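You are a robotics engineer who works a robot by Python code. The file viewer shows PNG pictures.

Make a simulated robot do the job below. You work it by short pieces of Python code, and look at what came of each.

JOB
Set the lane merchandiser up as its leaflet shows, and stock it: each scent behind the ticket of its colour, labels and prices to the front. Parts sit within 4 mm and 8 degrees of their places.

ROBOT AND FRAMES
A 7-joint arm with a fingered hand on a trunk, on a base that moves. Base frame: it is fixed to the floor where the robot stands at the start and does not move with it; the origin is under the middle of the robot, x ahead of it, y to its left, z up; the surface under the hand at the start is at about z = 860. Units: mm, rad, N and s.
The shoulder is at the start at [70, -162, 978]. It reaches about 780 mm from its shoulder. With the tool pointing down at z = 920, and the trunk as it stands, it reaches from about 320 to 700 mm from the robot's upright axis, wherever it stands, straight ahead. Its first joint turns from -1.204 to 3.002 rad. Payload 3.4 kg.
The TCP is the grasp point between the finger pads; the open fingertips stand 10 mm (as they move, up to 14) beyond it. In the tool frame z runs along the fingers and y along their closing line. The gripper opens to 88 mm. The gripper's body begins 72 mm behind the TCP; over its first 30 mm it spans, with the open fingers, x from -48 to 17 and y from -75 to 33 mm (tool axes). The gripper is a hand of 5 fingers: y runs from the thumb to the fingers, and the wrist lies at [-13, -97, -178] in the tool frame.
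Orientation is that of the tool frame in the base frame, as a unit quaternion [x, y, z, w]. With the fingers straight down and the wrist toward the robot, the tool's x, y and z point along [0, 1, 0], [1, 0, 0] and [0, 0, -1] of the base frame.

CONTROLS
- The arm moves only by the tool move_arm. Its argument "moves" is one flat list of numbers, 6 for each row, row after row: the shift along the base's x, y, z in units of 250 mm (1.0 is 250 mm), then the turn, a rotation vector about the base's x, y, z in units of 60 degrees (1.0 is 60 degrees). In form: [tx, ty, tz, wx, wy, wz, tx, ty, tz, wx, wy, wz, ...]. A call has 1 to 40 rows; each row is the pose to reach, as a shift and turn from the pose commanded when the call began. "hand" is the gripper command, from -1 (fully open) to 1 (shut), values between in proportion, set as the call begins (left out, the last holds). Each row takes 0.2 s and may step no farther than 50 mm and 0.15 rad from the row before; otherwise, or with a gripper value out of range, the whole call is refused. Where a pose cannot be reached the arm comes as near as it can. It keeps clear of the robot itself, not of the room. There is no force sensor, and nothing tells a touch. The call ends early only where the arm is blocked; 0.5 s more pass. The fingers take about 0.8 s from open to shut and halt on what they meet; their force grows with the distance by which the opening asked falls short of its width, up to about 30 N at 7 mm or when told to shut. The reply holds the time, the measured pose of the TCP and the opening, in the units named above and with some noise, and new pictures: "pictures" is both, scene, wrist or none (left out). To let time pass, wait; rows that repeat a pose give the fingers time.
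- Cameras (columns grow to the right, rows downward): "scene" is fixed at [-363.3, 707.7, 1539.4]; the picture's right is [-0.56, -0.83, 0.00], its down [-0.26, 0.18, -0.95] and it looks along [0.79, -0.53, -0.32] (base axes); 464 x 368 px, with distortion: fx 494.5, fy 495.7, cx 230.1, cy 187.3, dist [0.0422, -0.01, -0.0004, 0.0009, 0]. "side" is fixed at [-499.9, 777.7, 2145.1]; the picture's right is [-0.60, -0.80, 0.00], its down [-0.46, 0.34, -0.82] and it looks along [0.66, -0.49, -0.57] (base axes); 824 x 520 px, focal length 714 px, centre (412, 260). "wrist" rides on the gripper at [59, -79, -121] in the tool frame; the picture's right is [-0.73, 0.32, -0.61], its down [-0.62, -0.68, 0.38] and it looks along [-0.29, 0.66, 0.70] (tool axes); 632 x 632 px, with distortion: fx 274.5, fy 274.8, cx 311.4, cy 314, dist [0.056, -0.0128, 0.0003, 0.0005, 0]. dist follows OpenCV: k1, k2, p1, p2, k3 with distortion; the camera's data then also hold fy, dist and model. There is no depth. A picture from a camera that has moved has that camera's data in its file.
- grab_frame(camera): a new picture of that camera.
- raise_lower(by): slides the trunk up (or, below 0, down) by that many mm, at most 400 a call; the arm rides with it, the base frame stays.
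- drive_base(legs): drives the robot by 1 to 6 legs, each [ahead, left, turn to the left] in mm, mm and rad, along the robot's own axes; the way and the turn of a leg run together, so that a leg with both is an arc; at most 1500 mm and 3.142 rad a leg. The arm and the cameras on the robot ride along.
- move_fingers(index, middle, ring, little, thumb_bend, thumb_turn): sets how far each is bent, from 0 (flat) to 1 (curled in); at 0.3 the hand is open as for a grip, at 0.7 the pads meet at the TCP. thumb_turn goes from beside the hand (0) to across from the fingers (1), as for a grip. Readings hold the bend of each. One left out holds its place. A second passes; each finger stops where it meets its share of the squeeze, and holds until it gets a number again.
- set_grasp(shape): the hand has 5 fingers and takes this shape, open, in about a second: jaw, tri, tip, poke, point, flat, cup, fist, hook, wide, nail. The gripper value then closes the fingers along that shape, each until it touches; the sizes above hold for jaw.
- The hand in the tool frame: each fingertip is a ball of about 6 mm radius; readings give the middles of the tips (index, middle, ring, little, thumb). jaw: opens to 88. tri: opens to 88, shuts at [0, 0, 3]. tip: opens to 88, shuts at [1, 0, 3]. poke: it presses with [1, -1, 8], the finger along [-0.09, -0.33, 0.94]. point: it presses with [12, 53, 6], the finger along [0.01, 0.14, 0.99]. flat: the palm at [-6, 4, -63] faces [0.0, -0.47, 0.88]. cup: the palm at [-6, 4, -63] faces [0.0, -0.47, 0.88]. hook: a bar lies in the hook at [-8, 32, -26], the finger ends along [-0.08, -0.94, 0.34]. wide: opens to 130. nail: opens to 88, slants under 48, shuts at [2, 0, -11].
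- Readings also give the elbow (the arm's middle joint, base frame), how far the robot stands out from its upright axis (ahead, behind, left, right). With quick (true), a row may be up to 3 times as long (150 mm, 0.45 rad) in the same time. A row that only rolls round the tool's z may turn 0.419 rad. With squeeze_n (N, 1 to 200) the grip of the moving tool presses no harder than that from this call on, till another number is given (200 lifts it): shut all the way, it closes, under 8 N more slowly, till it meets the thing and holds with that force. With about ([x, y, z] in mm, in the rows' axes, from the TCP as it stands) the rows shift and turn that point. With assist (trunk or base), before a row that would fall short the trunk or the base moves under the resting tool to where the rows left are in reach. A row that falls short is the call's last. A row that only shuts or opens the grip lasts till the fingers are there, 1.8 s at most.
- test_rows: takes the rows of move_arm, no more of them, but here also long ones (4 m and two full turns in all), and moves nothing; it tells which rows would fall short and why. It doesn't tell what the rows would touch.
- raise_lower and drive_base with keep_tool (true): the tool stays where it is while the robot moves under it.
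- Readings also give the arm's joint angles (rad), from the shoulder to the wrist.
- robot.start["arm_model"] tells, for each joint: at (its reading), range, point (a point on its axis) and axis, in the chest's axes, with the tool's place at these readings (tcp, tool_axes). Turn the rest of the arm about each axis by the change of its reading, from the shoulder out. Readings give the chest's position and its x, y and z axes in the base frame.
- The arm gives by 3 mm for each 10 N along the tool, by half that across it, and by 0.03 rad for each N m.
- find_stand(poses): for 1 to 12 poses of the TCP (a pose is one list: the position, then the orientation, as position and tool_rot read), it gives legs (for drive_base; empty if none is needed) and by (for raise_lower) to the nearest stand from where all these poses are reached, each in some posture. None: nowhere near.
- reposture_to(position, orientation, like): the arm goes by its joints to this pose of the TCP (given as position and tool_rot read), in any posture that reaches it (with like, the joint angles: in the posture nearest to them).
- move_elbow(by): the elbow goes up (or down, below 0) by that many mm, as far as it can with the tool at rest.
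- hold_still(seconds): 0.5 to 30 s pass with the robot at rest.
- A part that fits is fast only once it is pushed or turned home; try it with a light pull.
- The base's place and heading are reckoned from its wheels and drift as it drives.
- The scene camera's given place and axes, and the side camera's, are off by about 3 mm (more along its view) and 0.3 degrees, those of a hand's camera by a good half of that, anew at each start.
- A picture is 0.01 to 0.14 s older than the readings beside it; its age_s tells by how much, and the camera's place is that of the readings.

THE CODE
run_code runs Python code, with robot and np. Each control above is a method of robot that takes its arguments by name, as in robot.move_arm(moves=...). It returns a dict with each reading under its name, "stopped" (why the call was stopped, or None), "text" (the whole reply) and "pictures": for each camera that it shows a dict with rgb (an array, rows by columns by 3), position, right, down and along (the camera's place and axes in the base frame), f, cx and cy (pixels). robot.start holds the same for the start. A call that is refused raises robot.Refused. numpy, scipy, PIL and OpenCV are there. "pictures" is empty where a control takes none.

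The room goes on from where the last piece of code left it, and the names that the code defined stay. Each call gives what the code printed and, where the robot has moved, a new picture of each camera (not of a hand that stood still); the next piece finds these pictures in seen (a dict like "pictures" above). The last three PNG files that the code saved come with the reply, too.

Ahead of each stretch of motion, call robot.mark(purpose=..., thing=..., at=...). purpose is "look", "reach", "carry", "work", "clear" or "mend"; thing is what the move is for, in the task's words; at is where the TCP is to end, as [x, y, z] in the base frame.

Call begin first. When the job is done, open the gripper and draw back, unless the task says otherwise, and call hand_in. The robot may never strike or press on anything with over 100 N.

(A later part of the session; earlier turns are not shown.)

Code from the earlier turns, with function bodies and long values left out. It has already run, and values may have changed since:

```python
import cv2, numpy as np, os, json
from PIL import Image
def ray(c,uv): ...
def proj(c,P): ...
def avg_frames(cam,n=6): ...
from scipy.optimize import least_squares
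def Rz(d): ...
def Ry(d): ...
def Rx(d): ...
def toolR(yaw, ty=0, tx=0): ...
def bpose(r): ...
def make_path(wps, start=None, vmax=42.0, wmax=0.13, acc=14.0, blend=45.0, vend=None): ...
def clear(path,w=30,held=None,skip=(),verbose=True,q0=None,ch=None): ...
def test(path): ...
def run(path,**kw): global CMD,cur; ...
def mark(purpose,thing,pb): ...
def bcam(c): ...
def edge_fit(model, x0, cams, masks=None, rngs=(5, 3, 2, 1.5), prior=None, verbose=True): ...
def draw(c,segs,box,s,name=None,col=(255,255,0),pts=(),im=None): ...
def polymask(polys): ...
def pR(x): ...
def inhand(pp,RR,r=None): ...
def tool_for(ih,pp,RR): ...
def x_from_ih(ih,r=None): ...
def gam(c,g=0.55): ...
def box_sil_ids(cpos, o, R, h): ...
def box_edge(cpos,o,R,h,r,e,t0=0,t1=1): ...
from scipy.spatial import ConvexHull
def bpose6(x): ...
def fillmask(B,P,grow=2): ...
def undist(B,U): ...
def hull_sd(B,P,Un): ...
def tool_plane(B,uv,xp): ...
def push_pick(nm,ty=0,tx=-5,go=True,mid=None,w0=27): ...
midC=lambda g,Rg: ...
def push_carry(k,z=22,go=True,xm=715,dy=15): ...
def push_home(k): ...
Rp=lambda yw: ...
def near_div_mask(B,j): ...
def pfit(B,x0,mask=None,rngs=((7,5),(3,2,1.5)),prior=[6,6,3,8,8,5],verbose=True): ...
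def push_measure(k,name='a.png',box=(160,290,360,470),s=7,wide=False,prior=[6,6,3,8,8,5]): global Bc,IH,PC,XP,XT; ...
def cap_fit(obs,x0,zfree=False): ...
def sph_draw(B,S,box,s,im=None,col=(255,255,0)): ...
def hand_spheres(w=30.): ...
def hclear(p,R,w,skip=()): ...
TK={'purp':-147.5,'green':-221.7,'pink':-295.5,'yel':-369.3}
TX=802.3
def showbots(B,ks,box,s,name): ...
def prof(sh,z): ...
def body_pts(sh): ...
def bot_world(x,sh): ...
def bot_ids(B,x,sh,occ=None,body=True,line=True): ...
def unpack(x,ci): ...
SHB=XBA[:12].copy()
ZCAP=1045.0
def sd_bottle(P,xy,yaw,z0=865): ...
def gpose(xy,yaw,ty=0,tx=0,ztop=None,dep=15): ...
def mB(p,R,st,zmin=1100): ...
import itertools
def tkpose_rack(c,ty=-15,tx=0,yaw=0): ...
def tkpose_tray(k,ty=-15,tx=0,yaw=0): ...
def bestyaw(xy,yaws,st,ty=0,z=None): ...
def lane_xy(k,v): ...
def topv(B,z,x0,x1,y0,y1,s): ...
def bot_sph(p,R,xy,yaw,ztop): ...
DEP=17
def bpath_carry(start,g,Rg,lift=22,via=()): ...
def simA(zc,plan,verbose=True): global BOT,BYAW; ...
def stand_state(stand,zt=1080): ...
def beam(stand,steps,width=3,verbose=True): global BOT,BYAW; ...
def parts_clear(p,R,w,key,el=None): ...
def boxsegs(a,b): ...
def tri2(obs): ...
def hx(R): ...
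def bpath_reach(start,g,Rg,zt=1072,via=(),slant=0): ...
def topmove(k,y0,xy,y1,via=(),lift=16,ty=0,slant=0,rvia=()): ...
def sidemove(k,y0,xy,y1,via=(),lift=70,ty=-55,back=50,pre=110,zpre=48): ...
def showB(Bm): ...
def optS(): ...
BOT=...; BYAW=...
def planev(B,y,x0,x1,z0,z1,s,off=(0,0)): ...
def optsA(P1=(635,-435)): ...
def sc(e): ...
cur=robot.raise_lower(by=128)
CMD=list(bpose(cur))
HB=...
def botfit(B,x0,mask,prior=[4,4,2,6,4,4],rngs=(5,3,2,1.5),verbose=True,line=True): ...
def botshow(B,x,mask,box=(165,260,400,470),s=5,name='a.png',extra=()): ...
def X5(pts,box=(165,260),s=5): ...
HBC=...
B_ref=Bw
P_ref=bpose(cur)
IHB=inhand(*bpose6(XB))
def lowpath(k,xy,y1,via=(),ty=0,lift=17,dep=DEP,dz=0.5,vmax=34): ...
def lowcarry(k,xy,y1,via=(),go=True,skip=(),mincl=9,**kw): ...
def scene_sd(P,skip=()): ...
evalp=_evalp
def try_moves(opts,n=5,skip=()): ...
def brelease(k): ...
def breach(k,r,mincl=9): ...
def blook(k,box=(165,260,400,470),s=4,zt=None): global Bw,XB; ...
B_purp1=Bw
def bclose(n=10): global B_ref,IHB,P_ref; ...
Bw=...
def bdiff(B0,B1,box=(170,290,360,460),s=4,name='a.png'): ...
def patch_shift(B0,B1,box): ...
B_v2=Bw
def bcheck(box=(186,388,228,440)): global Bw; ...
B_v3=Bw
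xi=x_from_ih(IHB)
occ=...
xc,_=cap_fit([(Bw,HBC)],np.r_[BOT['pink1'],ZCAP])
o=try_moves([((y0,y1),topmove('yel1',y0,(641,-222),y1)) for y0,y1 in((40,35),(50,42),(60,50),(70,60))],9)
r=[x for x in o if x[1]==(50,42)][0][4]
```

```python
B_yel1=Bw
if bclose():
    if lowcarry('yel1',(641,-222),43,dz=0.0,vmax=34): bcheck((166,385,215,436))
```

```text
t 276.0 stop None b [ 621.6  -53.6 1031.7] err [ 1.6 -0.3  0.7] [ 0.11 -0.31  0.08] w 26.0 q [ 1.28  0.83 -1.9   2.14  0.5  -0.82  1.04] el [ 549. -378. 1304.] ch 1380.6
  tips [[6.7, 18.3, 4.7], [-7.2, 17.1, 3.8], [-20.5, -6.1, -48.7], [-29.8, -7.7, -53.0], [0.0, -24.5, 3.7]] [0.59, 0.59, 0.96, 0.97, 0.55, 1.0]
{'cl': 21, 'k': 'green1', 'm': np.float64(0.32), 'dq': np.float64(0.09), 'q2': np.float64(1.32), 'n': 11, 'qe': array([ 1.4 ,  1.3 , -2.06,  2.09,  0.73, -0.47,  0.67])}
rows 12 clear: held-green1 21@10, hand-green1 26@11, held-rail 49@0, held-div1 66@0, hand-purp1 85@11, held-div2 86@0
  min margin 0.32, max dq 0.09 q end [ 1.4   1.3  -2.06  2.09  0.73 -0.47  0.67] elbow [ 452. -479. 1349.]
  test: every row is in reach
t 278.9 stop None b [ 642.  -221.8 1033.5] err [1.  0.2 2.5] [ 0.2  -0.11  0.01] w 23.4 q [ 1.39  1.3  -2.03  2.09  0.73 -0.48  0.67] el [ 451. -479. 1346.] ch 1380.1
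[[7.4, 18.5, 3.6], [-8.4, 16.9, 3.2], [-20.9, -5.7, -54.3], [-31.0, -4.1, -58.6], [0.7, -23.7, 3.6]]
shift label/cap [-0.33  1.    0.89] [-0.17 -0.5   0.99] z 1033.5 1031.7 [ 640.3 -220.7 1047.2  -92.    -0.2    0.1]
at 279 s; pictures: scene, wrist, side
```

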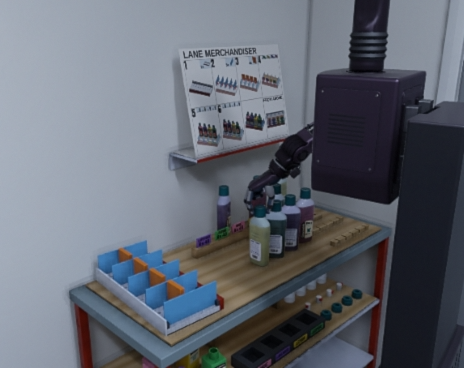

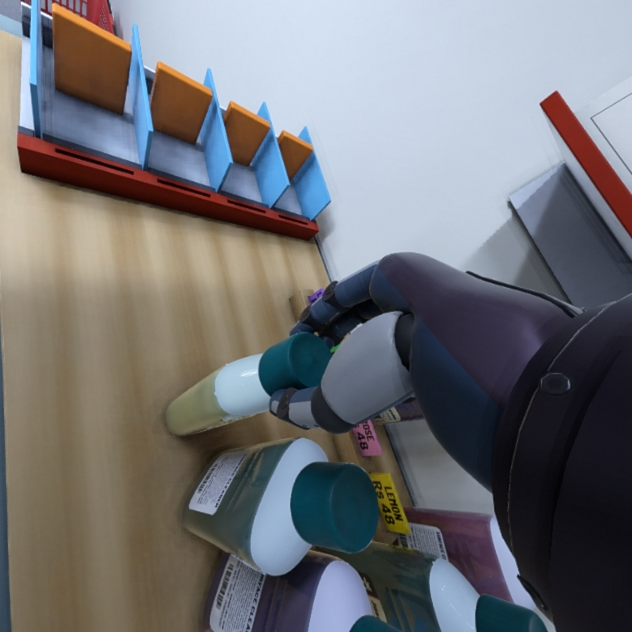

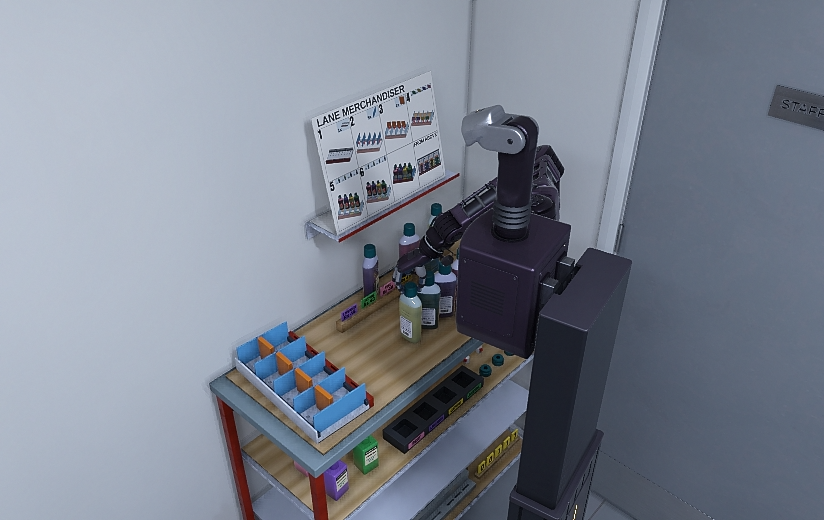

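```python
xi=x_from_ih(IHB); BOT['yel1']=list(xi[:2]); BYAW['yel1']=xi[3]
x=np.r_[BOT['green1'],ZCAP,BYAW['green1']]; print(botfit(Bw,x,HBC,prior=[5,5,5,6],rngs=(3,2,2,1.5)))
o=try_moves([((a0,a1,ty,pre),sidemove('purp2',a0,(644,-150),a1,via=[(858,-245,a0),(855,-55,a0),(735,-52,(a0+a1)/2)],ty=ty,lift=12,pre=pre,zpre=zp,back=35)) for a0 in(68,76,84) for a1 in(80,95,105) for ty in(-50,-56) for pre,zp in((95,55),)],10,skip=('bar',))
```

```text
fit [ 640.15 -290.01 1041.38  -51.25] sd [0.09 0.07 0.15 0.44] n 144 med 0.46
[ 640.15 -290.01 1041.38  -51.25]
  0.67 (84, 80, -56, 95) | cl 9 purp1 m 0.34 dq 0.31 q2 1.38 n 17 | cl 14 tpink m 0.25 dq 0.22 q2 1.06 n 18 [ 1.18  1.03 -2.22  2.23 -0.65 -1.    0.77]
  0.67 (84, 95, -56, 95) | cl 9 purp1 m 0.34 dq 0.31 q2 1.38 n 17 | cl 14 tpink m 0.33 dq 0.22 q2 1.17 n 18 [ 1.18  1.15 -2.16  2.15 -0.86 -0.59  0.82]
  0.67 (84, 105, -56, 95) | cl 9 purp1 m 0.34 dq 0.31 q2 1.38 n 17 | cl 12 yel1 m 0.41 dq 0.22 q2 1.23 n 18 [ 1.06  1.22 -1.96  2.08 -1.14 -0.29  1.  ]
  0.58 (76, 80, -56, 95) | cl 8 green1 m 0.34 dq 0.21 q2 1.36 n 16 | cl 14 tpink m 0.25 dq 0.14 q2 1.08 n 18 [ 1.13  1.05 -2.15  2.23 -0.64 -0.98  0.73]
  0.58 (76, 95, -56, 95) | cl 8 green1 m 0.34 dq 0.21 q2 1.36 n 16 | cl 14 tpink m 0.33 dq 0.14 q2 1.18 n 18 [ 1.13  1.17 -2.09  2.15 -0.84 -0.57  0.79]
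  0.58 (76, 105, -56, 95) | cl 8 green1 m 0.34 dq 0.21 q2 1.36 n 16 | cl 12 yel1 m 0.41 dq 0.15 q2 1.24 n 18 [ 1.    1.23 -1.89  2.08 -1.12 -0.27  0.96]
  0.50 (68, 80, -50, 95) | cl 15 yel1 m 0.34 dq 0.18 q2 1.35 n 15 | cl 7 ledge m 0.24 dq 0.15 q2 1.09 n 18 [ 1.14  1.08 -2.09  2.25 -0.49 -0.87  0.69]
  0.50 (68, 95, -50, 95) | cl 15 yel1 m 0.34 dq 0.18 q2 1.35 n 15 | cl 7 ledge m 0.32 dq 0.15 q2 1.20 n 18 [ 1.14  1.19 -2.03  2.16 -0.61 -0.46  0.66]
  0.50 (68, 105, -50, 95) | cl 15 yel1 m 0.34 dq 0.18 q2 1.35 n 15 | cl 7 ledge m 0.40 dq 0.14 q2 1.24 n 18 [ 1.05  1.23 -1.87  2.09 -0.69 -0.18  0.64]
  0.42 (76, 80, -50, 95) | cl 22 yel1 m 0.35 dq 0.18 q2 1.36 n 16 | cl 6 ledge m 0.24 dq 0.15 q2 1.10 n 18 [ 1.11  1.09 -2.04  2.25 -0.48 -0.86  0.66]
at 279 s; pictures: none, as the robot has not moved
```

```python
def sidemove(k,y0,xy,y1,via=(),lift=12,ty=-56,app=((95,62),(28,30)),rvia=()):
    def fn(st):
        g,Rg=gpose(BOT[k],y0,ty,dep=DEP-1); s,Rs=gpose(xy,y1,ty,dep=DEP-1); d=Rg[:,2].copy(); d[2]=0; d/=np.linalg.norm(d)
        w=[(np.r_[st[0][:2],1080],st[1],20)]+list(rvia)+[(g-d*a+[0,0,z],Rg,a*.4) for a,z in app]+[(g,Rg)]
        return make_path(w,start=st,acc=13,vend=(30,12)),bpath_carry((g,Rg),s,Rs,lift,[(gpose(v[:2],v[2],ty,dep=DEP-1)[0]+[0,0,lift],toolR(v[2],ty),30) for v in via]),xy,y1-y0
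    return k,fn
o=try_moves([((a0,a1,ty,app),sidemove('purp2',a0,(644,-148),a1,via=[(858,-245,a0),(855,-55,a0),(735,-52,(a0+a1)/2)],ty=ty,app=app)) for a0 in(76,84) for a1 in(95,) for ty in(-54,-57) for app in(((95,62),(28,30)),((85,62),(20,26)),((100,66),(35,36)))],12,skip=('bar',))
```

```text
1.08 (76, 95, -57, ((95, 62), (28, 30))) | cl 18 yel1 m 0.33 dq 0.19 q2 1.37 n 17 | cl 14 tpink m 0.33 dq 0.14 q2 1.18 n 18 [ 1.09  1.17 -2.05  2.15 -0.86 -0.58  0.77]
  1.08 (76, 95, -57, ((85, 62), (20, 26))) | cl 20 yel1 m 0.33 dq 0.19 q2 1.37 n 17 | cl 14 tpink m 0.33 dq 0.14 q2 1.18 n 18 [ 1.06  1.17 -2.02  2.15 -0.85 -0.57  0.76]
  1.08 (84, 95, -57, ((95, 62), (28, 30))) | cl 19 yel1 m 0.34 dq 0.28 q2 1.39 n 18 | cl 14 tpink m 0.33 dq 0.22 q2 1.17 n 18 [ 1.12  1.16 -2.09  2.15 -0.87 -0.59  0.79]
  1.08 (84, 95, -57, ((85, 62), (20, 26))) | cl 20 yel1 m 0.34 dq 0.27 q2 1.38 n 17 | cl 14 tpink m 0.33 dq 0.18 q2 1.19 n 18 [ 1.04  1.17 -1.99  2.15 -0.84 -0.56  0.74]
  1.08 (84, 95, -57, ((100, 66), (35, 36))) | cl 18 yel1 m 0.33 dq 0.29 q2 1.40 n 18 | cl 14 tpink m 0.33 dq 0.23 q2 1.17 n 18 [ 1.14  1.15 -2.12  2.15 -0.87 -0.6   0.8 ]
  1.08 (76, 95, -57, ((100, 66), (35, 36))) | cl 18 yel1 m 0.32 dq 0.19 q2 1.37 n 17 | cl 14 tpink m 0.33 dq 0.14 q2 1.18 n 18 [ 1.1   1.16 -2.06  2.15 -0.86 -0.58  0.78]
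  1.00 (76, 95, -54, ((95, 62), (28, 30))) | cl 18 yel1 m 0.33 dq 0.18 q2 1.37 n 17 | cl 13 ledge m 0.32 dq 0.14 q2 1.19 n 18 [ 1.08  1.18 -2.    2.16 -0.74 -0.52  0.7 ]
  1.00 (76, 95, -54, ((85, 62), (20, 26))) | cl 16 yel1 m 0.34 dq 0.17 q2 1.37 n 17 | cl 13 ledge m 0.32 dq 0.14 q2 1.19 n 18 [ 1.05  1.18 -1.97  2.16 -0.73 -0.51  0.69]
  1.00 (76, 95, -54, ((100, 66), (35, 36))) | cl 17 yel1 m 0.33 dq 0.18 q2 1.37 n 17 | cl 13 ledge m 0.32 dq 0.14 q2 1.19 n 18 [ 1.08  1.18 -2.01  2.16 -0.74 -0.52  0.71]
  0.75 (84, 95, -54, ((95, 62), (28, 30))) | cl 19 yel1 m 0.34 dq 0.22 q2 1.39 n 17 | cl 10 ledge m 0.32 dq 0.15 q2 1.21 n 18 [ 0.97  1.19 -1.87  2.16 -0.69 -0.48  0.63]
  0.75 (84, 95, -54, ((85, 62), (20, 26))) | cl 18 yel1 m 0.34 dq 0.19 q2 1.37 n 17 | cl 10 ledge m 0.32 dq 0.15 q2 1.21 n 18 [ 0.9   1.2  -1.79  2.16 -0.66 -0.47  0.58]
  0.75 (84, 95, -54, ((100, 66), (35, 36))) | cl 18 yel1 m 0.34 dq 0.22 q2 1.40 n 17 | cl 10 ledge m 0.32 dq 0.15 q2 1.21 n 18 [ 0.98  1.19 -1.88  2.16 -0.69 -0.49  0.63]
at 279 s; pictures: none, as the robot has not moved
```

```python
r=[x for x in o if x[1]==(76,95,-57,((95,62),(28,30)))][0][4]
brelease('yel1')
if breach('purp2',r):
    Bw=bcam(avg_frames('wrist',4)); x=np.r_[BOT['purp2'],ZCAP,BYAW['purp2']]
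    x1=botfit(Bw,x,HB,prior=[5,5,1.5,6],rngs=(4,3,2,1.5)); botshow(Bw,x1,HB,(60,130,460,480),3)
    p,R=bpose(cur); print('grip point in tool',(R.T@(x1[:3]-[0,0,16]-p)-[0,0,3]).round(1))
```

```text
t 280.4 stop None b [ 641.7 -222.2 1033.1] err [ 0.7 -0.2  2.1] [ 0.2  -0.11  0.01] w 58.8 q [ 1.39  1.3  -2.03  2.09  0.73 -0.48  0.67] el [ 451. -479. 1346.] ch 1380.0
  tips [[8.6, 34.4, 3.0], [-7.3, 34.5, 2.5], [-21.0, -6.0, -47.0], [-30.7, -6.9, -52.1], [0.4, -35.6, 2.5]] [0.44, 0.44, 0.95, 0.97, 0.43, 0.99]
{'cl': 18, 'k': 'green1', 'm': np.float64(0.33), 'dq': np.float64(0.19), 'q2': np.float64(1.36), 'n': 14, 'qe': array([ 0.9 ,  1.07, -1.47,  1.44, -0.8 , -0.12,  0.95])}
rows 17 clear: hand-yel1 9@0, hand-green1 18@14, hand-ledge 21@12, hand-purp1 24@14, hand-leaf 34@12, hand-wall 49@16
  min margin 0.33, max dq 0.19 q end [ 0.9   1.07 -1.47  1.44 -0.8  -0.12  0.95] elbow [ 480. -440. 1274.]
  test: every row is in reach
t 284.5 stop None b [ 841.7 -274.4 1031.6] err [1.2 1.  1. ] [0.19 0.25 0.49] w 58.8 q [ 0.92  1.07 -1.5   1.45 -0.84 -0.13  1.  ] el [ 482. -440. 1278.] ch 1379.6
fit [ 843.56 -275.18 1045.51  208.92] sd [0.09 0.04 0.05 0.27] n 317 med 0.31
grip point in tool [ 0.7 -0.3 -0.2]
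at 285 s; pictures: scene, wrist, side, a.png
```

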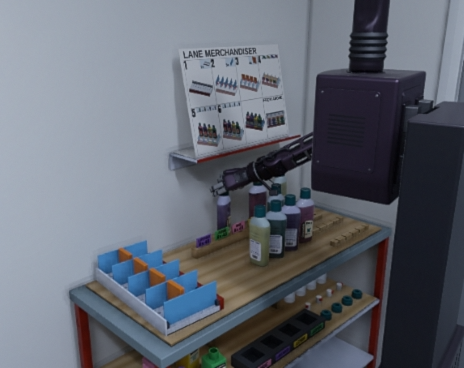

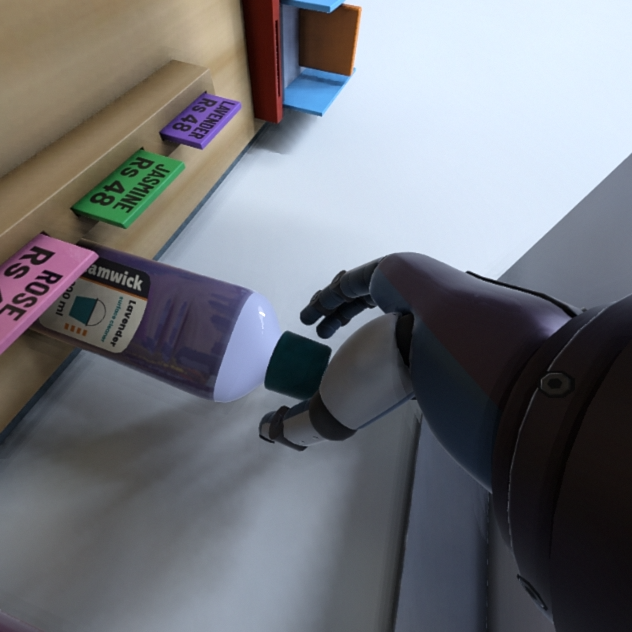

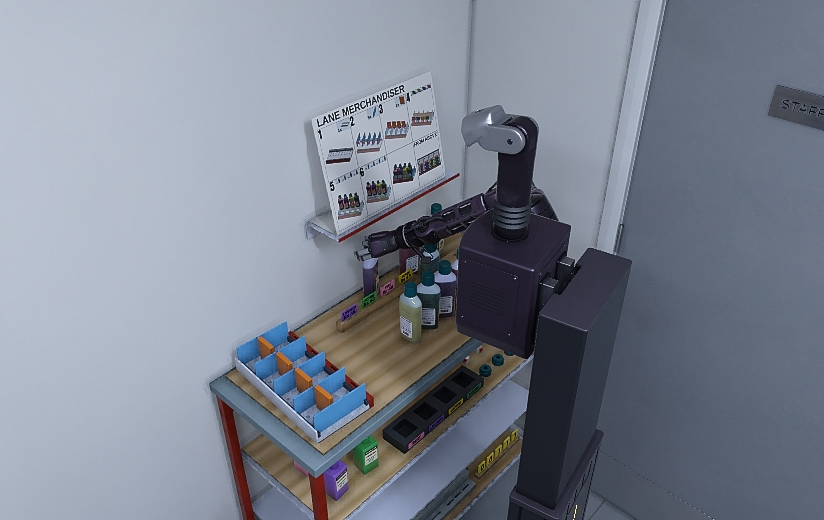

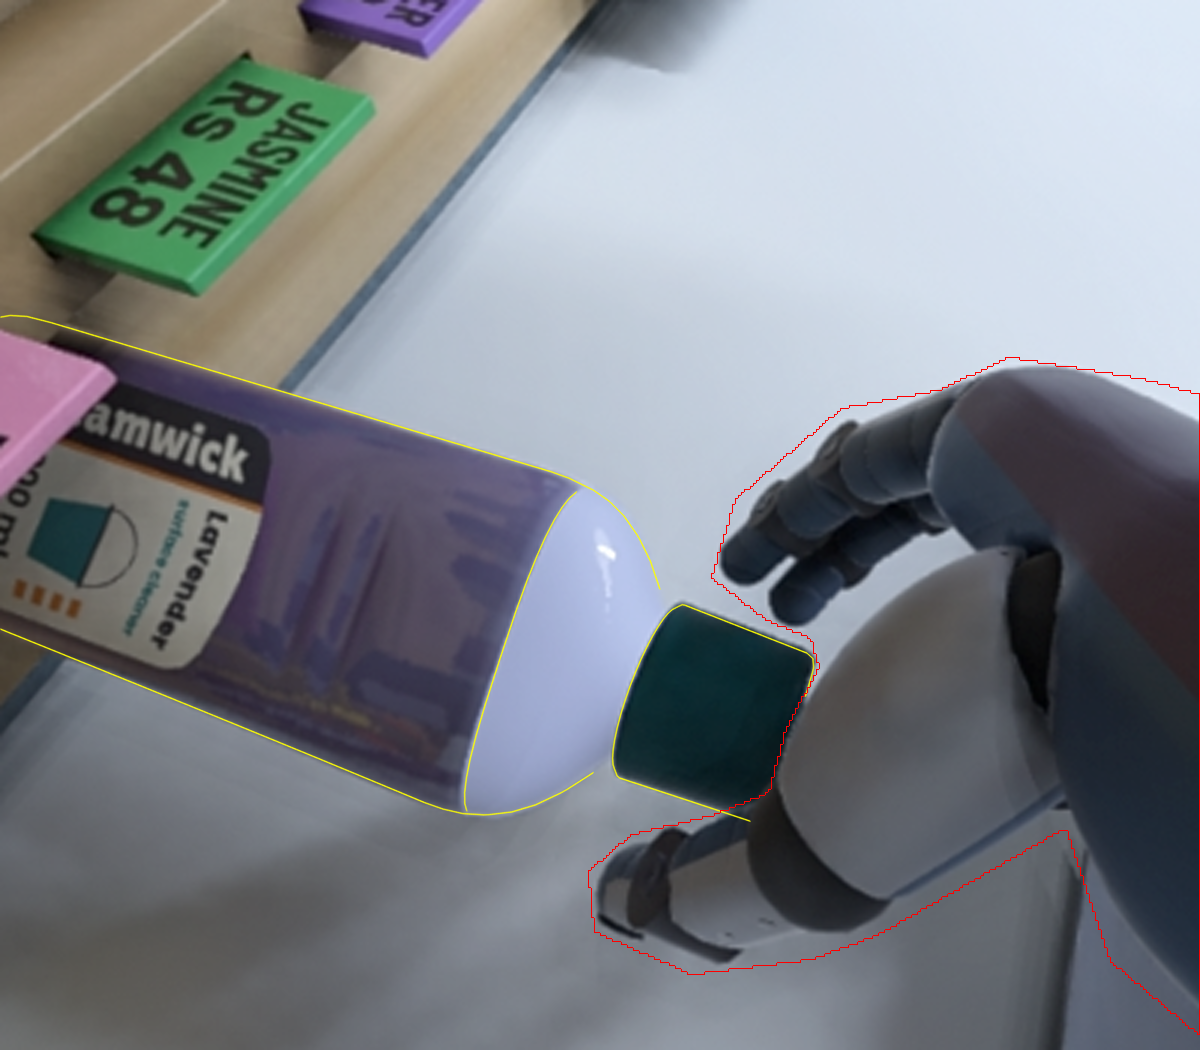

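```python
B_side=Bw; XB=np.r_[x1,0,0]; BOT['purp2']=list(x1[:2]); BYAW['purp2']=x1[3]
if bclose():
    s,Rs=gpose((644,-148),95,-57,dep=16); mark('carry','Lavender bottle',s)
    run([(CMD[0]+d_,CMD[1]) for d_ in(np.array([0.5,0,2.5]),np.array([2.5,0.5,8]),np.array([5,2,12]))]); print(cur['fingertips'])
    Bw=bcam(avg_frames('wrist',4)); print(patch_shift(B_ref,Bw,(95,290,150,350)),patch_shift(B_ref,Bw,(245,320,290,395))); bdiff(B_ref,Bw,(20,220,360,460),2.2)
    xi=x_from_ih(IHB); print(xi.round(1)); occ=HBC|polymask([[(0,260),(45,230),(102,252),(0,360)]]); x2=botfit(Bw,xi,occ,prior=[4,4,3,5,4,4])
```

```text
t 286.2 stop None b [ 841.3 -274.2 1031.6] err [0.7 1.2 1. ] [0.34 0.21 0.45] w 27.7 q [ 0.92  1.07 -1.5   1.45 -0.83 -0.13  1.  ] el [ 482. -440. 1278.] ch 1379.6
  tips [[6.8, 17.9, 3.0], [-7.6, 18.5, 3.5], [-21.6, -4.9, -48.1], [-31.2, -6.6, -52.7], [-0.1, -23.7, 2.7]] [0.59, 0.59, 0.96, 0.97, 0.55, 1.0]
t 287.3 stop None b [ 846.5 -273.3 1043.7] err [1.  0.1 1.1] [0.19 0.25 0.49] w 26.0 q [ 1.02  1.08 -1.58  1.46 -0.76 -0.14  0.97] el [ 486. -440. 1288.] ch 1380.1
[[6.9, 17.8, 3.2], [-6.7, 16.2, 2.9], [-20.3, -4.8, -54.0], [-30.8, -5.7, -57.3], [-0.1, -23.7, 2.7]]
[1.   2.33 0.95] [-1.83  0.    1.  ]
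[ 848.8 -274.2 1057.6 -151.     0.1   -0.1]
fit [ 847.33 -275.26 1057.51 -155.3     0.89    3.54] sd [0.16 0.08 0.06 0.36 0.04 0.1 ] n 274 med 0.21
at 287 s; pictures: scene, wrist, side, a.png
```

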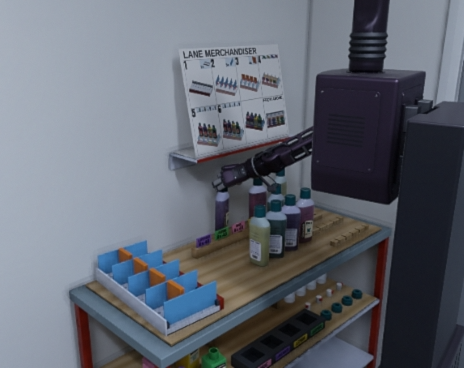

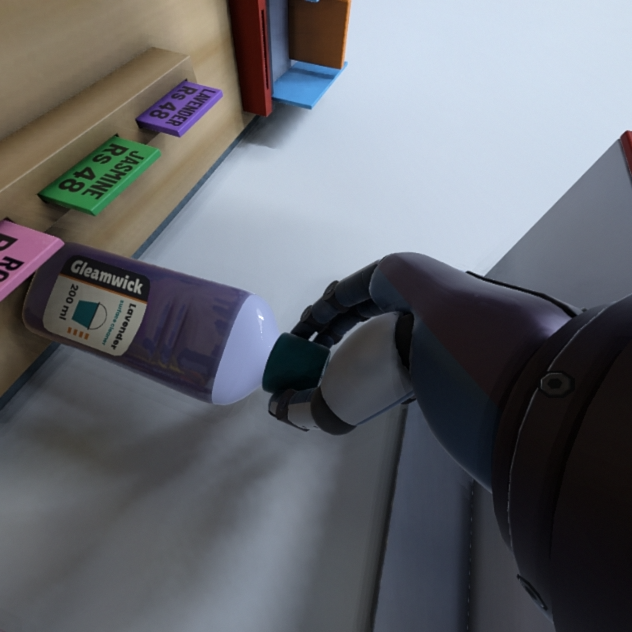

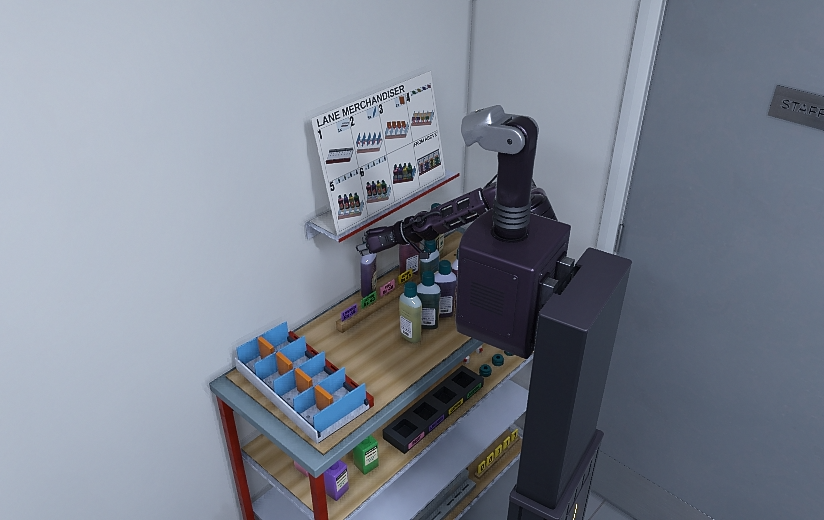

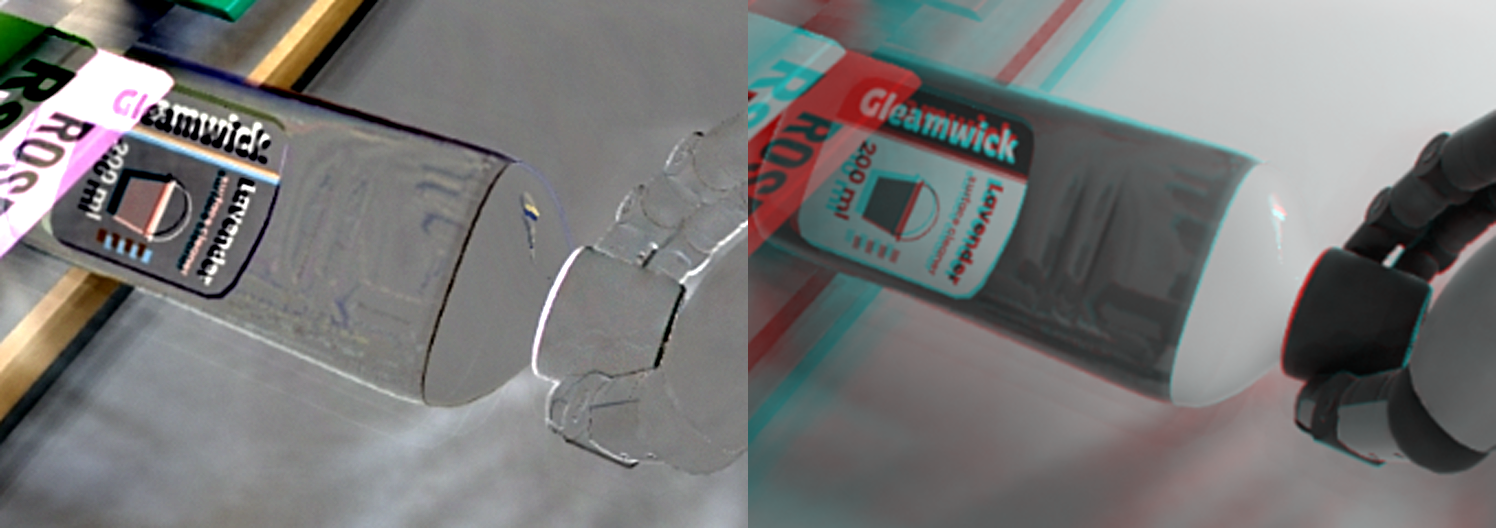

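```python
IHB=inhand(*bpose6(x2)); IHc=(CMD[1].T@(x2[:3]-CMD[0]),CMD[1].T@bpose6(x2)[1])
def bpose_for(xy,psi,ztop,ih=None,tilt=(0,0)):
    return tool_for(IHB if ih is None else ih,np.r_[xy,ztop],Rz(psi)@Rx(tilt[0])@Ry(tilt[1]))
def held_sph(ih):
    S=bot_sph(np.zeros(3),np.eye(3),(0,0),0,0); return np.c_[S[:,:3]@ih[1].T+ih[0],S[:,3]]
psi=x2[3]; zt=1057
w=[bpose_for((853,-245),psi,zt,tilt=(.8,3))+(25,),bpose_for((852,-54),psi,zt,tilt=(.4,1.5))+(35,),bpose_for((735,-52),psi+10,zt)+(45,),bpose_for((644,-148),psi+19,zt)+(8,),bpose_for((644,-148),psi+19,1044.0)]
c=make_path(w,acc=9,vmax=30,wmax=0.1,vend=(10,5)); e=evalp(c,28,held_sph(IHB),('top','purp2')); print(e); clear(c,28,held_sph(IHB),('top','purp2'))
if e['cl']>=9 and e['m']>0.15 and test(c):
    mark('carry','Lavender bottle',c[-1][0]); run(c); print(cur['fingertips'])
    Bw=bcam(avg_frames('wrist',4)); xi=x_from_ih(IHB); print(xi.round(1)); x3=botfit(Bw,xi,HBC,prior=[4,4,3,5,4,4]); botshow(Bw,x3,HBC,(0,200,400,470),3)
```

```text
{'cl': 15, 'k': 'ledge', 'm': np.float64(0.31), 'dq': np.float64(0.12), 'q2': np.float64(1.15), 'n': 21, 'qe': array([ 1.21,  1.14, -2.15,  2.17, -0.72, -0.56,  0.72])}
rows 21 clear: hand-ledge 15@7, held-bar 19@0, hand-yel1 20@20, held-rail 24@9, held-wall 25@2, held-yel1 26@19
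  min margin 0.31, max dq 0.12 q end [ 1.21  1.14 -2.15  2.17 -0.72 -0.56  0.72] elbow [ 479. -456. 1312.]
  test: every row is in reach
t 292.3 stop None b [ 641.3 -146.7 1032.4] err [-0.6  0.1  2.2] [ 0.38 -0.19  0.17] w 25.6 q [ 1.2   1.15 -2.13  2.17 -0.72 -0.55  0.72] el [ 475. -457. 1312.] ch 1378.7
[[6.9, 17.8, 3.2], [-6.7, 16.2, 2.9], [-20.5, -4.2, -55.2], [-30.8, -5.0, -59.6], [-0.1, -23.7, 2.7]]
[ 643.4 -148.  1046.2 -136.1   -0.1    0.4]
fit [ 642.42 -147.52 1044.97 -131.99    1.45   -0.08] sd [0.17 0.14 0.08 0.41 0.04 0.08] n 288 med 0.36
at 292 s; pictures: scene, wrist, side, a.png
```

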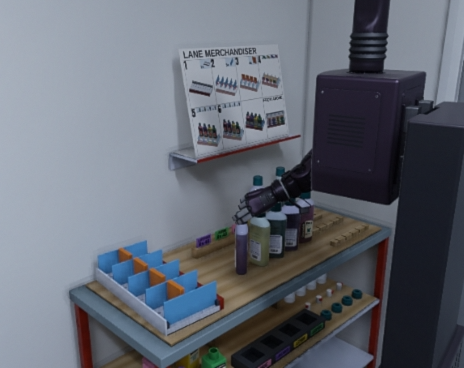

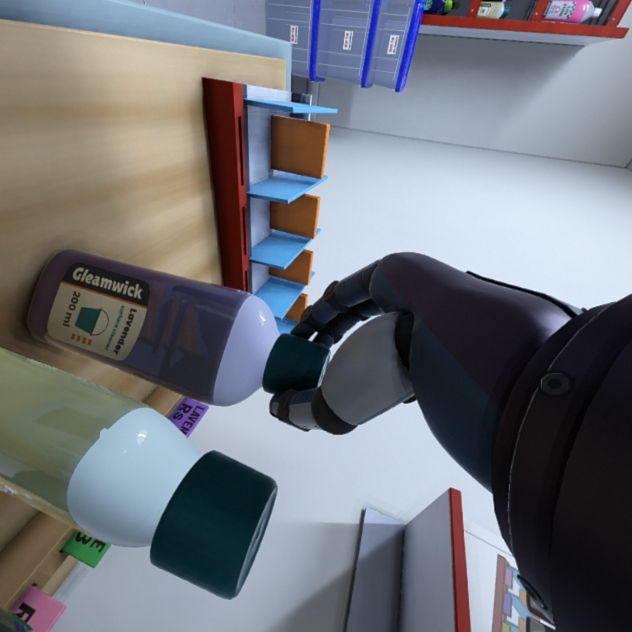

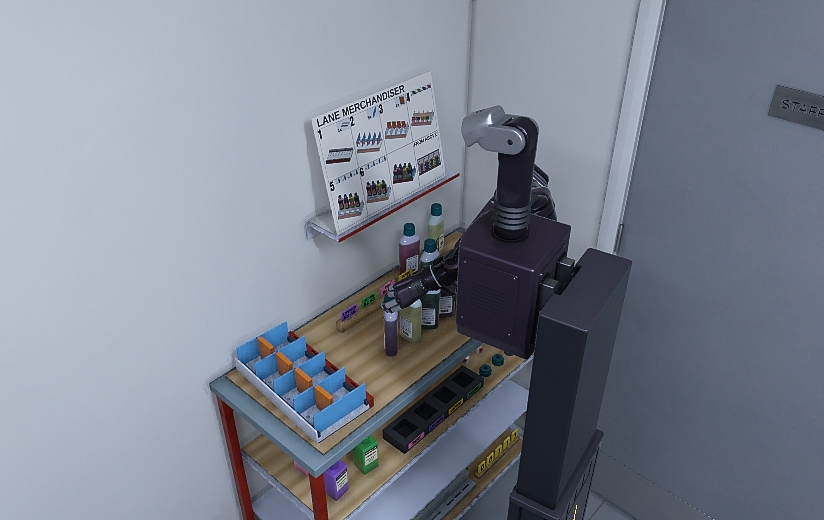

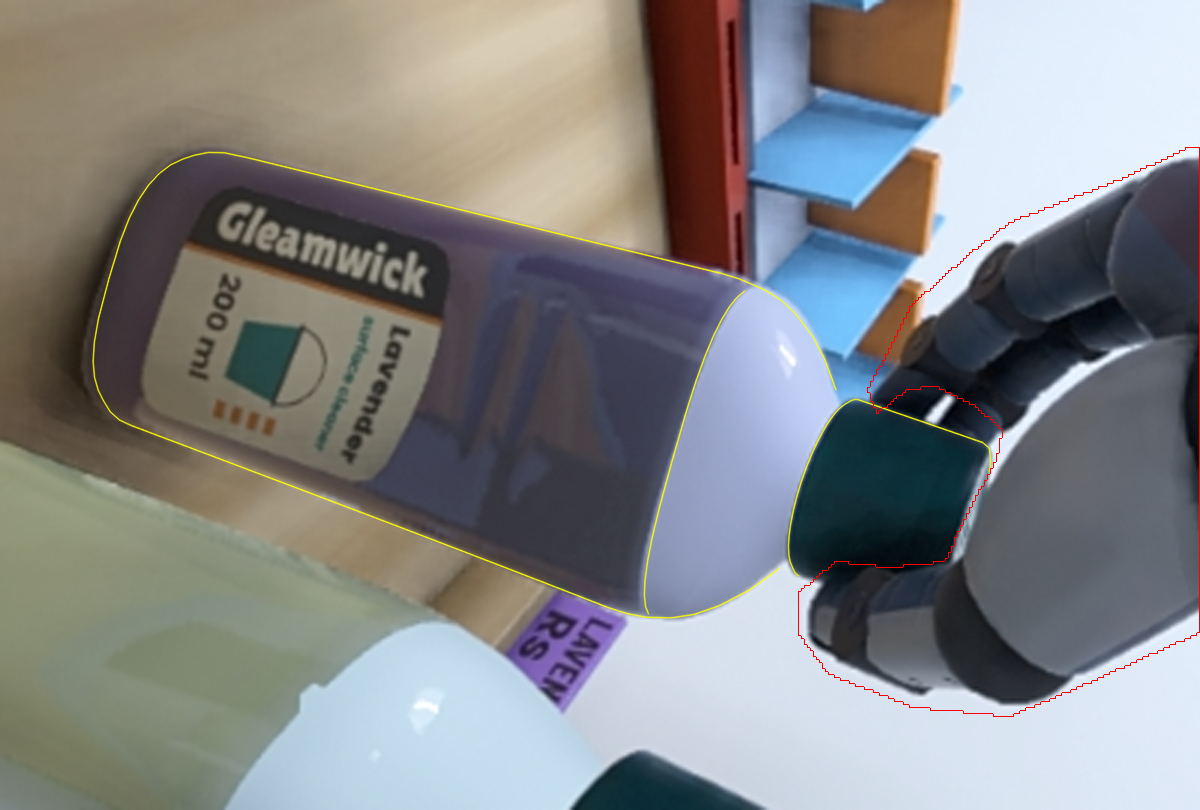

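```python
B_v4=Bw; BOT['purp2']=list(x3[:2]+[2,-2]); BYAW['purp2']=x3[3]%360-2
def tk_segs(B,x,dim,x0=None,hvis=28,bottom=False,r=0.8):
    # x: top centre pose; dim=(W,T,H)
    W,T,H=dim; H_=H if bottom else hvis
    def bx(x):
        p,R=pR(x); return p+R@[0,0,-H_/2],R,np.array([W/2,T/2,H_/2])
    o,R,h=bx(x if x0 is None else x0); ids=[e for e in box_sil_ids(B['position'],o,R,h) if bottom or not(e[0]!=2 and e[2]==-1)]
    o,R,h=bx(x); return [box_edge(B['position'],o,R,h,r,e) for e in ids if e[0]!=1]
XK={c:np.array([TX,TK[c],923,-90,0,0.]) for c in TK}
views={'purp':[B_side,B_v3,B_purp1,B_yel1],'green':[B_side,B_v2,B_v3,B_yel1],'pink':[B_v2,B_side],'yel':[B_purp1,B_v2]}
TKD={}
for c,Bs in views.items():
    n=len(Bs)
    def model(z,ci):
        x=z[:6].copy()
        if ci>0: x[:3]+=z[8+3*(ci-1):11+3*(ci-1)]
        return tk_segs(Bs[ci],x,(z[6],z[7],42),XK[c],hvis=24)
    z=edge_fit(model,np.r_[XK[c],55,4,np.zeros(3*(n-1))],Bs,[HB|HBC]*n,rngs=(4,3,2,1.5),prior=[4,4,3,3,5,1,3,1.5]+[0.8]*(3*n-3),verbose=False); TKD[c]=z; print(c,z.round(1))
ims=[]
for c in('purp','green'):
    z=TKD[c]; u=proj(B_side,z[:3]-[0,0,14]).astype(int); ims.append(draw(gam(B_side,.8),tk_segs(B_side,z[:6],(z[6],z[7],42)),(u[0]-65,u[1]-55,u[0]+65,u[1]+55),6))
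Image.fromarray(np.hstack(ims)).save('a.png')
```

```text
purp [ 802.7 -147.6  923.4  -90.3    0.5   -0.    55.2    4.4   -0.     0.9   -4.8   -1.5    0.1   -0.    -4.4   -0.2    0.1]
green [ 798.6 -222.8  926.8  -90.9    0.5   -0.7   54.4    5.9   -0.1    0.    -4.2   -5.2   -0.8   -0.3    0.    -0.     0.3]
pink [ 799.5 -297.4  927.5  -90.4   -0.1   -0.2   55.9    4.2   -0.8    0.1   -0.1]
yel [ 800.8 -370.9  923.2  -90.2   -1.8   -0.1   49.3    4.     2.9    0.2    0. ]
at 292 s; pictures: a.png
```

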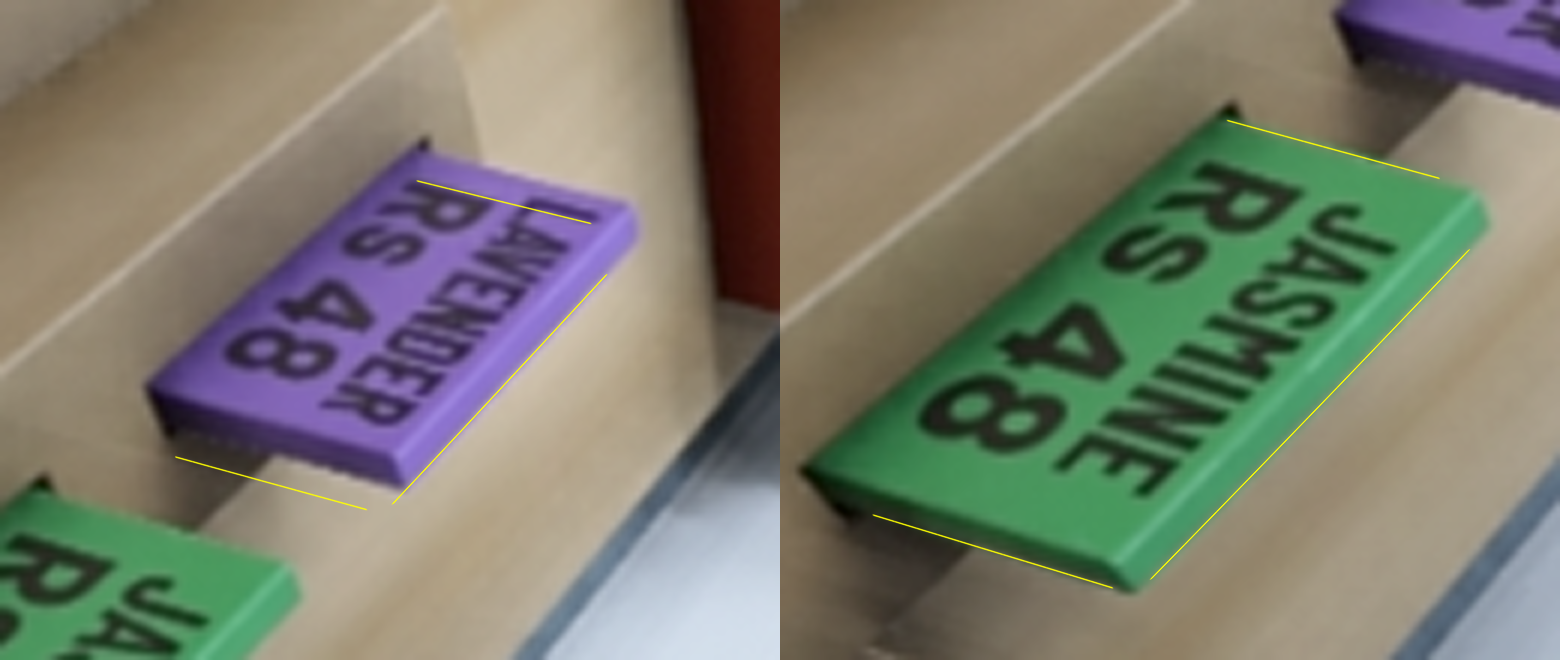

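```python
for c,B in(('purp',B_side),('green',B_side),('pink',B_side),('pink',B_v2),('yel',B_purp1),('yel',B_v2),('purp',B_v3),('green',B_v2)):
    z=XK[c]; p,R=pR(z); U=proj(B,[p+R@[u,-2,-zz] for u in(-22,-10,0,10,22) for zz in(2.5,14,27)]); U=U[(U>0).all(1)&(U<631).all(1)].round().astype(int)
    px=B['rgb'][U[:,1],U[:,0]]; hsv=cv2.cvtColor(px[None],cv2.COLOR_RGB2HSV)[0]; k=np.argsort(-hsv[:,2])[:6]; print(c,np.median(px[k],0),np.median(hsv[k],0))
for nm,uv in(('wood',(100,100)),('wood2',(60,120)),('bar',(130,110)),('rail',(258,60)),('blue',(310,95)),('orange',(330,40)),('purpbot',(190,300))):
    px=B_side['rgb'][uv[1],uv[0]]; print(nm,px,cv2.cvtColor(px[None,None],cv2.COLOR_RGB2HSV)[0,0])
```

```text
purp [113.5  85.  169.5] [130.  125.5 169.5]
green [ 55. 132.  74.] [ 67.  148.5 132. ]
pink [162.5  99.  136. ] [161.5 101.  162.5]
pink [143.  89. 124.] [161.  96. 143.]
yel [143.  131.5  34. ] [ 27. 196. 143.]
yel [132. 120.  21.] [ 27.  209.5 132. ]
purp [103.5  74.  165. ] [129. 139. 165.]
green [30.  78.5 41. ] [ 66.  153.   78.5]
wood [109  97  78] [ 18  73 109]
wood2 [118 104  84] [ 18  73 118]
bar [126 108  83] [ 17  87 126]
rail [49 11  6] [  3 224  49]
blue [ 87 159 226] [104 157 226]
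orange [74 46 28] [ 12 159  74]
purpbot [66 59 79] [131  65  79]
at 292 s; pictures: none, as the robot has not moved
```

```python
TREF={'purp':((0.31,0.72),0.30),'green':((-0.9,-0.6),0.50),'pink':((0.49,0.32),0.22),'yel':((0.09,-1.5),0.62)}
def tk_mask(B,c,S=1):
    I=B['rgb'].astype(np.float32)+4
    if S>1: I=cv2.resize(I,None,fx=S,fy=S,interpolation=cv2.INTER_LINEAR)
    L=np.dstack([np.log(I[...,0]/I[...,1]),np.log(I[...,2]/I[...,1])]); r,t=TREF[c]; r=np.array(r)*0.95
    d=L-r; n=r/np.linalg.norm(r); al=d@n; pe=d@np.array([-n[1],n[0]])
    return (np.hypot(np.where(al>0,al*0.4,al),pe)<t)&(I.max(2)>35)
def tk_pts(x,dim,H_=None,r=1.0):
    W,T,H=dim; H_=H if H_ is None else H_; p,R=pR(x); D=np.array([d for d in itertools.product((-1,0,1),repeat=3) if any(d)],float); D/=np.linalg.norm(D,axis=1)[:,None]
    C=np.array([[su*(W/2-r),sv*(T/2-r),z] for su in(-1,1) for sv in(-1,1) for z in(-r,-H_+r)]); return (C[:,None]+D*r).reshape(-1,3)@R.T+p
def tk_contour(B,c,x,dim,H_,mask=None,grow=9):
    S=4; near=fillmask(B,tk_pts(x,dim,H_),grow); m=tk_mask(B,c,S)&(cv2.resize(near.astype(np.uint8),None,fx=S,fy=S,interpolation=0)>0)
    if mask is not None: m&=~(cv2.resize(cv2.erode(mask.astype(np.uint8),np.ones((3,3),np.uint8)),None,fx=S,fy=S,interpolation=0)>0)
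    m=cv2.morphologyEx(m.astype(np.uint8),cv2.MORPH_OPEN,np.ones((5,5),np.uint8)); n,lab,st,cen=cv2.connectedComponentsWithStats(m)
    if n<2: return np.zeros((0,2))
    keep=[i for i in range(1,n) if st[i,4]>0.08*st[1:,4].max()]; m=np.isin(lab,keep).astype(np.uint8)
    pts=np.vstack([k[:,0] for k in cv2.findContours(m,0,cv2.CHAIN_APPROX_NONE)[0]]).astype(float); E=ConvexHull(pts).equations; pts=pts[(pts@E[:,:2].T+E[:,2]).max(1)>-4][::4]; pts=(pts+0.5)/S-0.5
    k=(pts>2).all(1)&(pts<629).all(1)
    if mask is not None: k&=~cv2.dilate(mask.astype(np.uint8),np.ones((3,3),np.uint8)).astype(bool)[np.int32(pts[:,1]+.5).clip(0,631),np.int32(pts[:,0]+.5).clip(0,631)]
    return pts[k]
def drop_low(B,U,x,dim,hmax):
    p,R=pR(x); out=[]
    for uv in U:
        o,v=ray(B,uv); q=R.T@(o-p); w=R.T@v; t=(np.sign(q[1])*dim[1]/2-q[1])/w[1]; out.append(-(q+w*t)[2]<hmax)
    return U[np.array(out,bool)] if len(U) else U
for c,Bs in views.items():
    n=len(Bs); Us=[undist(B,drop_low(B,tk_contour(B,c,XK[c],(55,4.5,42),30,HB|HBC),XK[c],(55,4.5,42),23)) for B in Bs]
    def res(z):
        o=[]
        for ci,(B,U) in enumerate(zip(Bs,Us)):
            x=z[:6].copy(); x[:3]+=z[8+3*ci:11+3*ci]
            if len(U): o.append(hull_sd(B,tk_pts(x,(z[6],z[7],42)),U))
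        return np.concatenate(o+[z[8:]*1.5,(z[3:6]-[-90,0,0])*[.5,.3,2],(z[:3]-XK[c][:3])*.1])
    s=least_squares(res,np.r_[XK[c],55,4.5,np.zeros(3*n)],loss='cauchy',f_scale=0.6); TKD[c]=s.x; print(c,s.x.round(1),[len(U) for U in Us],np.median(np.abs(s.fun)).round(2))
def tk_draw(B,x,dim,box,s,U=(),H_=None,im=None):
    V=proj(B,tk_pts(x,dim,H_)); V=V[ConvexHull(V).vertices]; x0,y0,x1,y1=box
    if im is None: im=cv2.resize(gam(B,.8)['rgb'][y0:y1,x0:x1],None,fx=s,fy=s,interpolation=cv2.INTER_CUBIC).copy()
    cv2.polylines(im,[np.int32(((V-[x0,y0]+0.5)*s-0.5)*16)],True,(255,255,255),1,cv2.LINE_AA,4)
    for u in U: cv2.circle(im,tuple(np.int32((u-[x0,y0]+0.5)*s)),1,(255,0,0),-1)
    return im
ims=[]
for c,ci in(('purp',0),('green',0),('pink',0),('yel',0)):
    z=TKD[c]; B=views[c][ci]; x=z[:6].copy(); x[:3]+=z[8+3*ci:11+3*ci]; u=proj(B,z[:3]-[0,0,14]).astype(int).clip(65,566); ims.append(tk_draw(B,x,(z[6],z[7],42),(u[0]-65,u[1]-55,u[0]+65,u[1]+55),5,tk_contour(B,c,XK[c],(55,4.5,42),30,HB|HBC),30))
Image.fromarray(np.vstack([np.hstack(ims[:2]),np.hstack(ims[2:])])).save('a.png')
```

```text
purp [ 799.3 -148.1  927.   -90.6   -0.1   -0.5   55.2    3.5   -0.2    0.2    0.6   -0.    -0.3   -0.1    0.2   -0.2   -1.3   -0.     0.2    0. ] [113, 80, 74, 91] 0.09
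green [ 798.5 -222.8  928.   -91.    -1.5   -1.2   55.5    3.8    0.     0.1   -0.     0.5    0.1   -0.1   -0.5   -0.8   -0.    -0.1   -0.     0.2] [139, 104, 65, 112] 0.13
pink [ 798.9 -297.3  928.8  -90.8    0.1   -0.2   56.8    4.1    0.2   -0.     0.2   -0.7    0.    -0.2] [75, 108] 0.3
yel [ 799.1 -372.2  926.2  -89.9   -5.8    0.    55.     6.7   -0.    -0.2   -0.1    0.     0.2    0.2] [110, 63] 0.23
at 292 s; pictures: a.png
```

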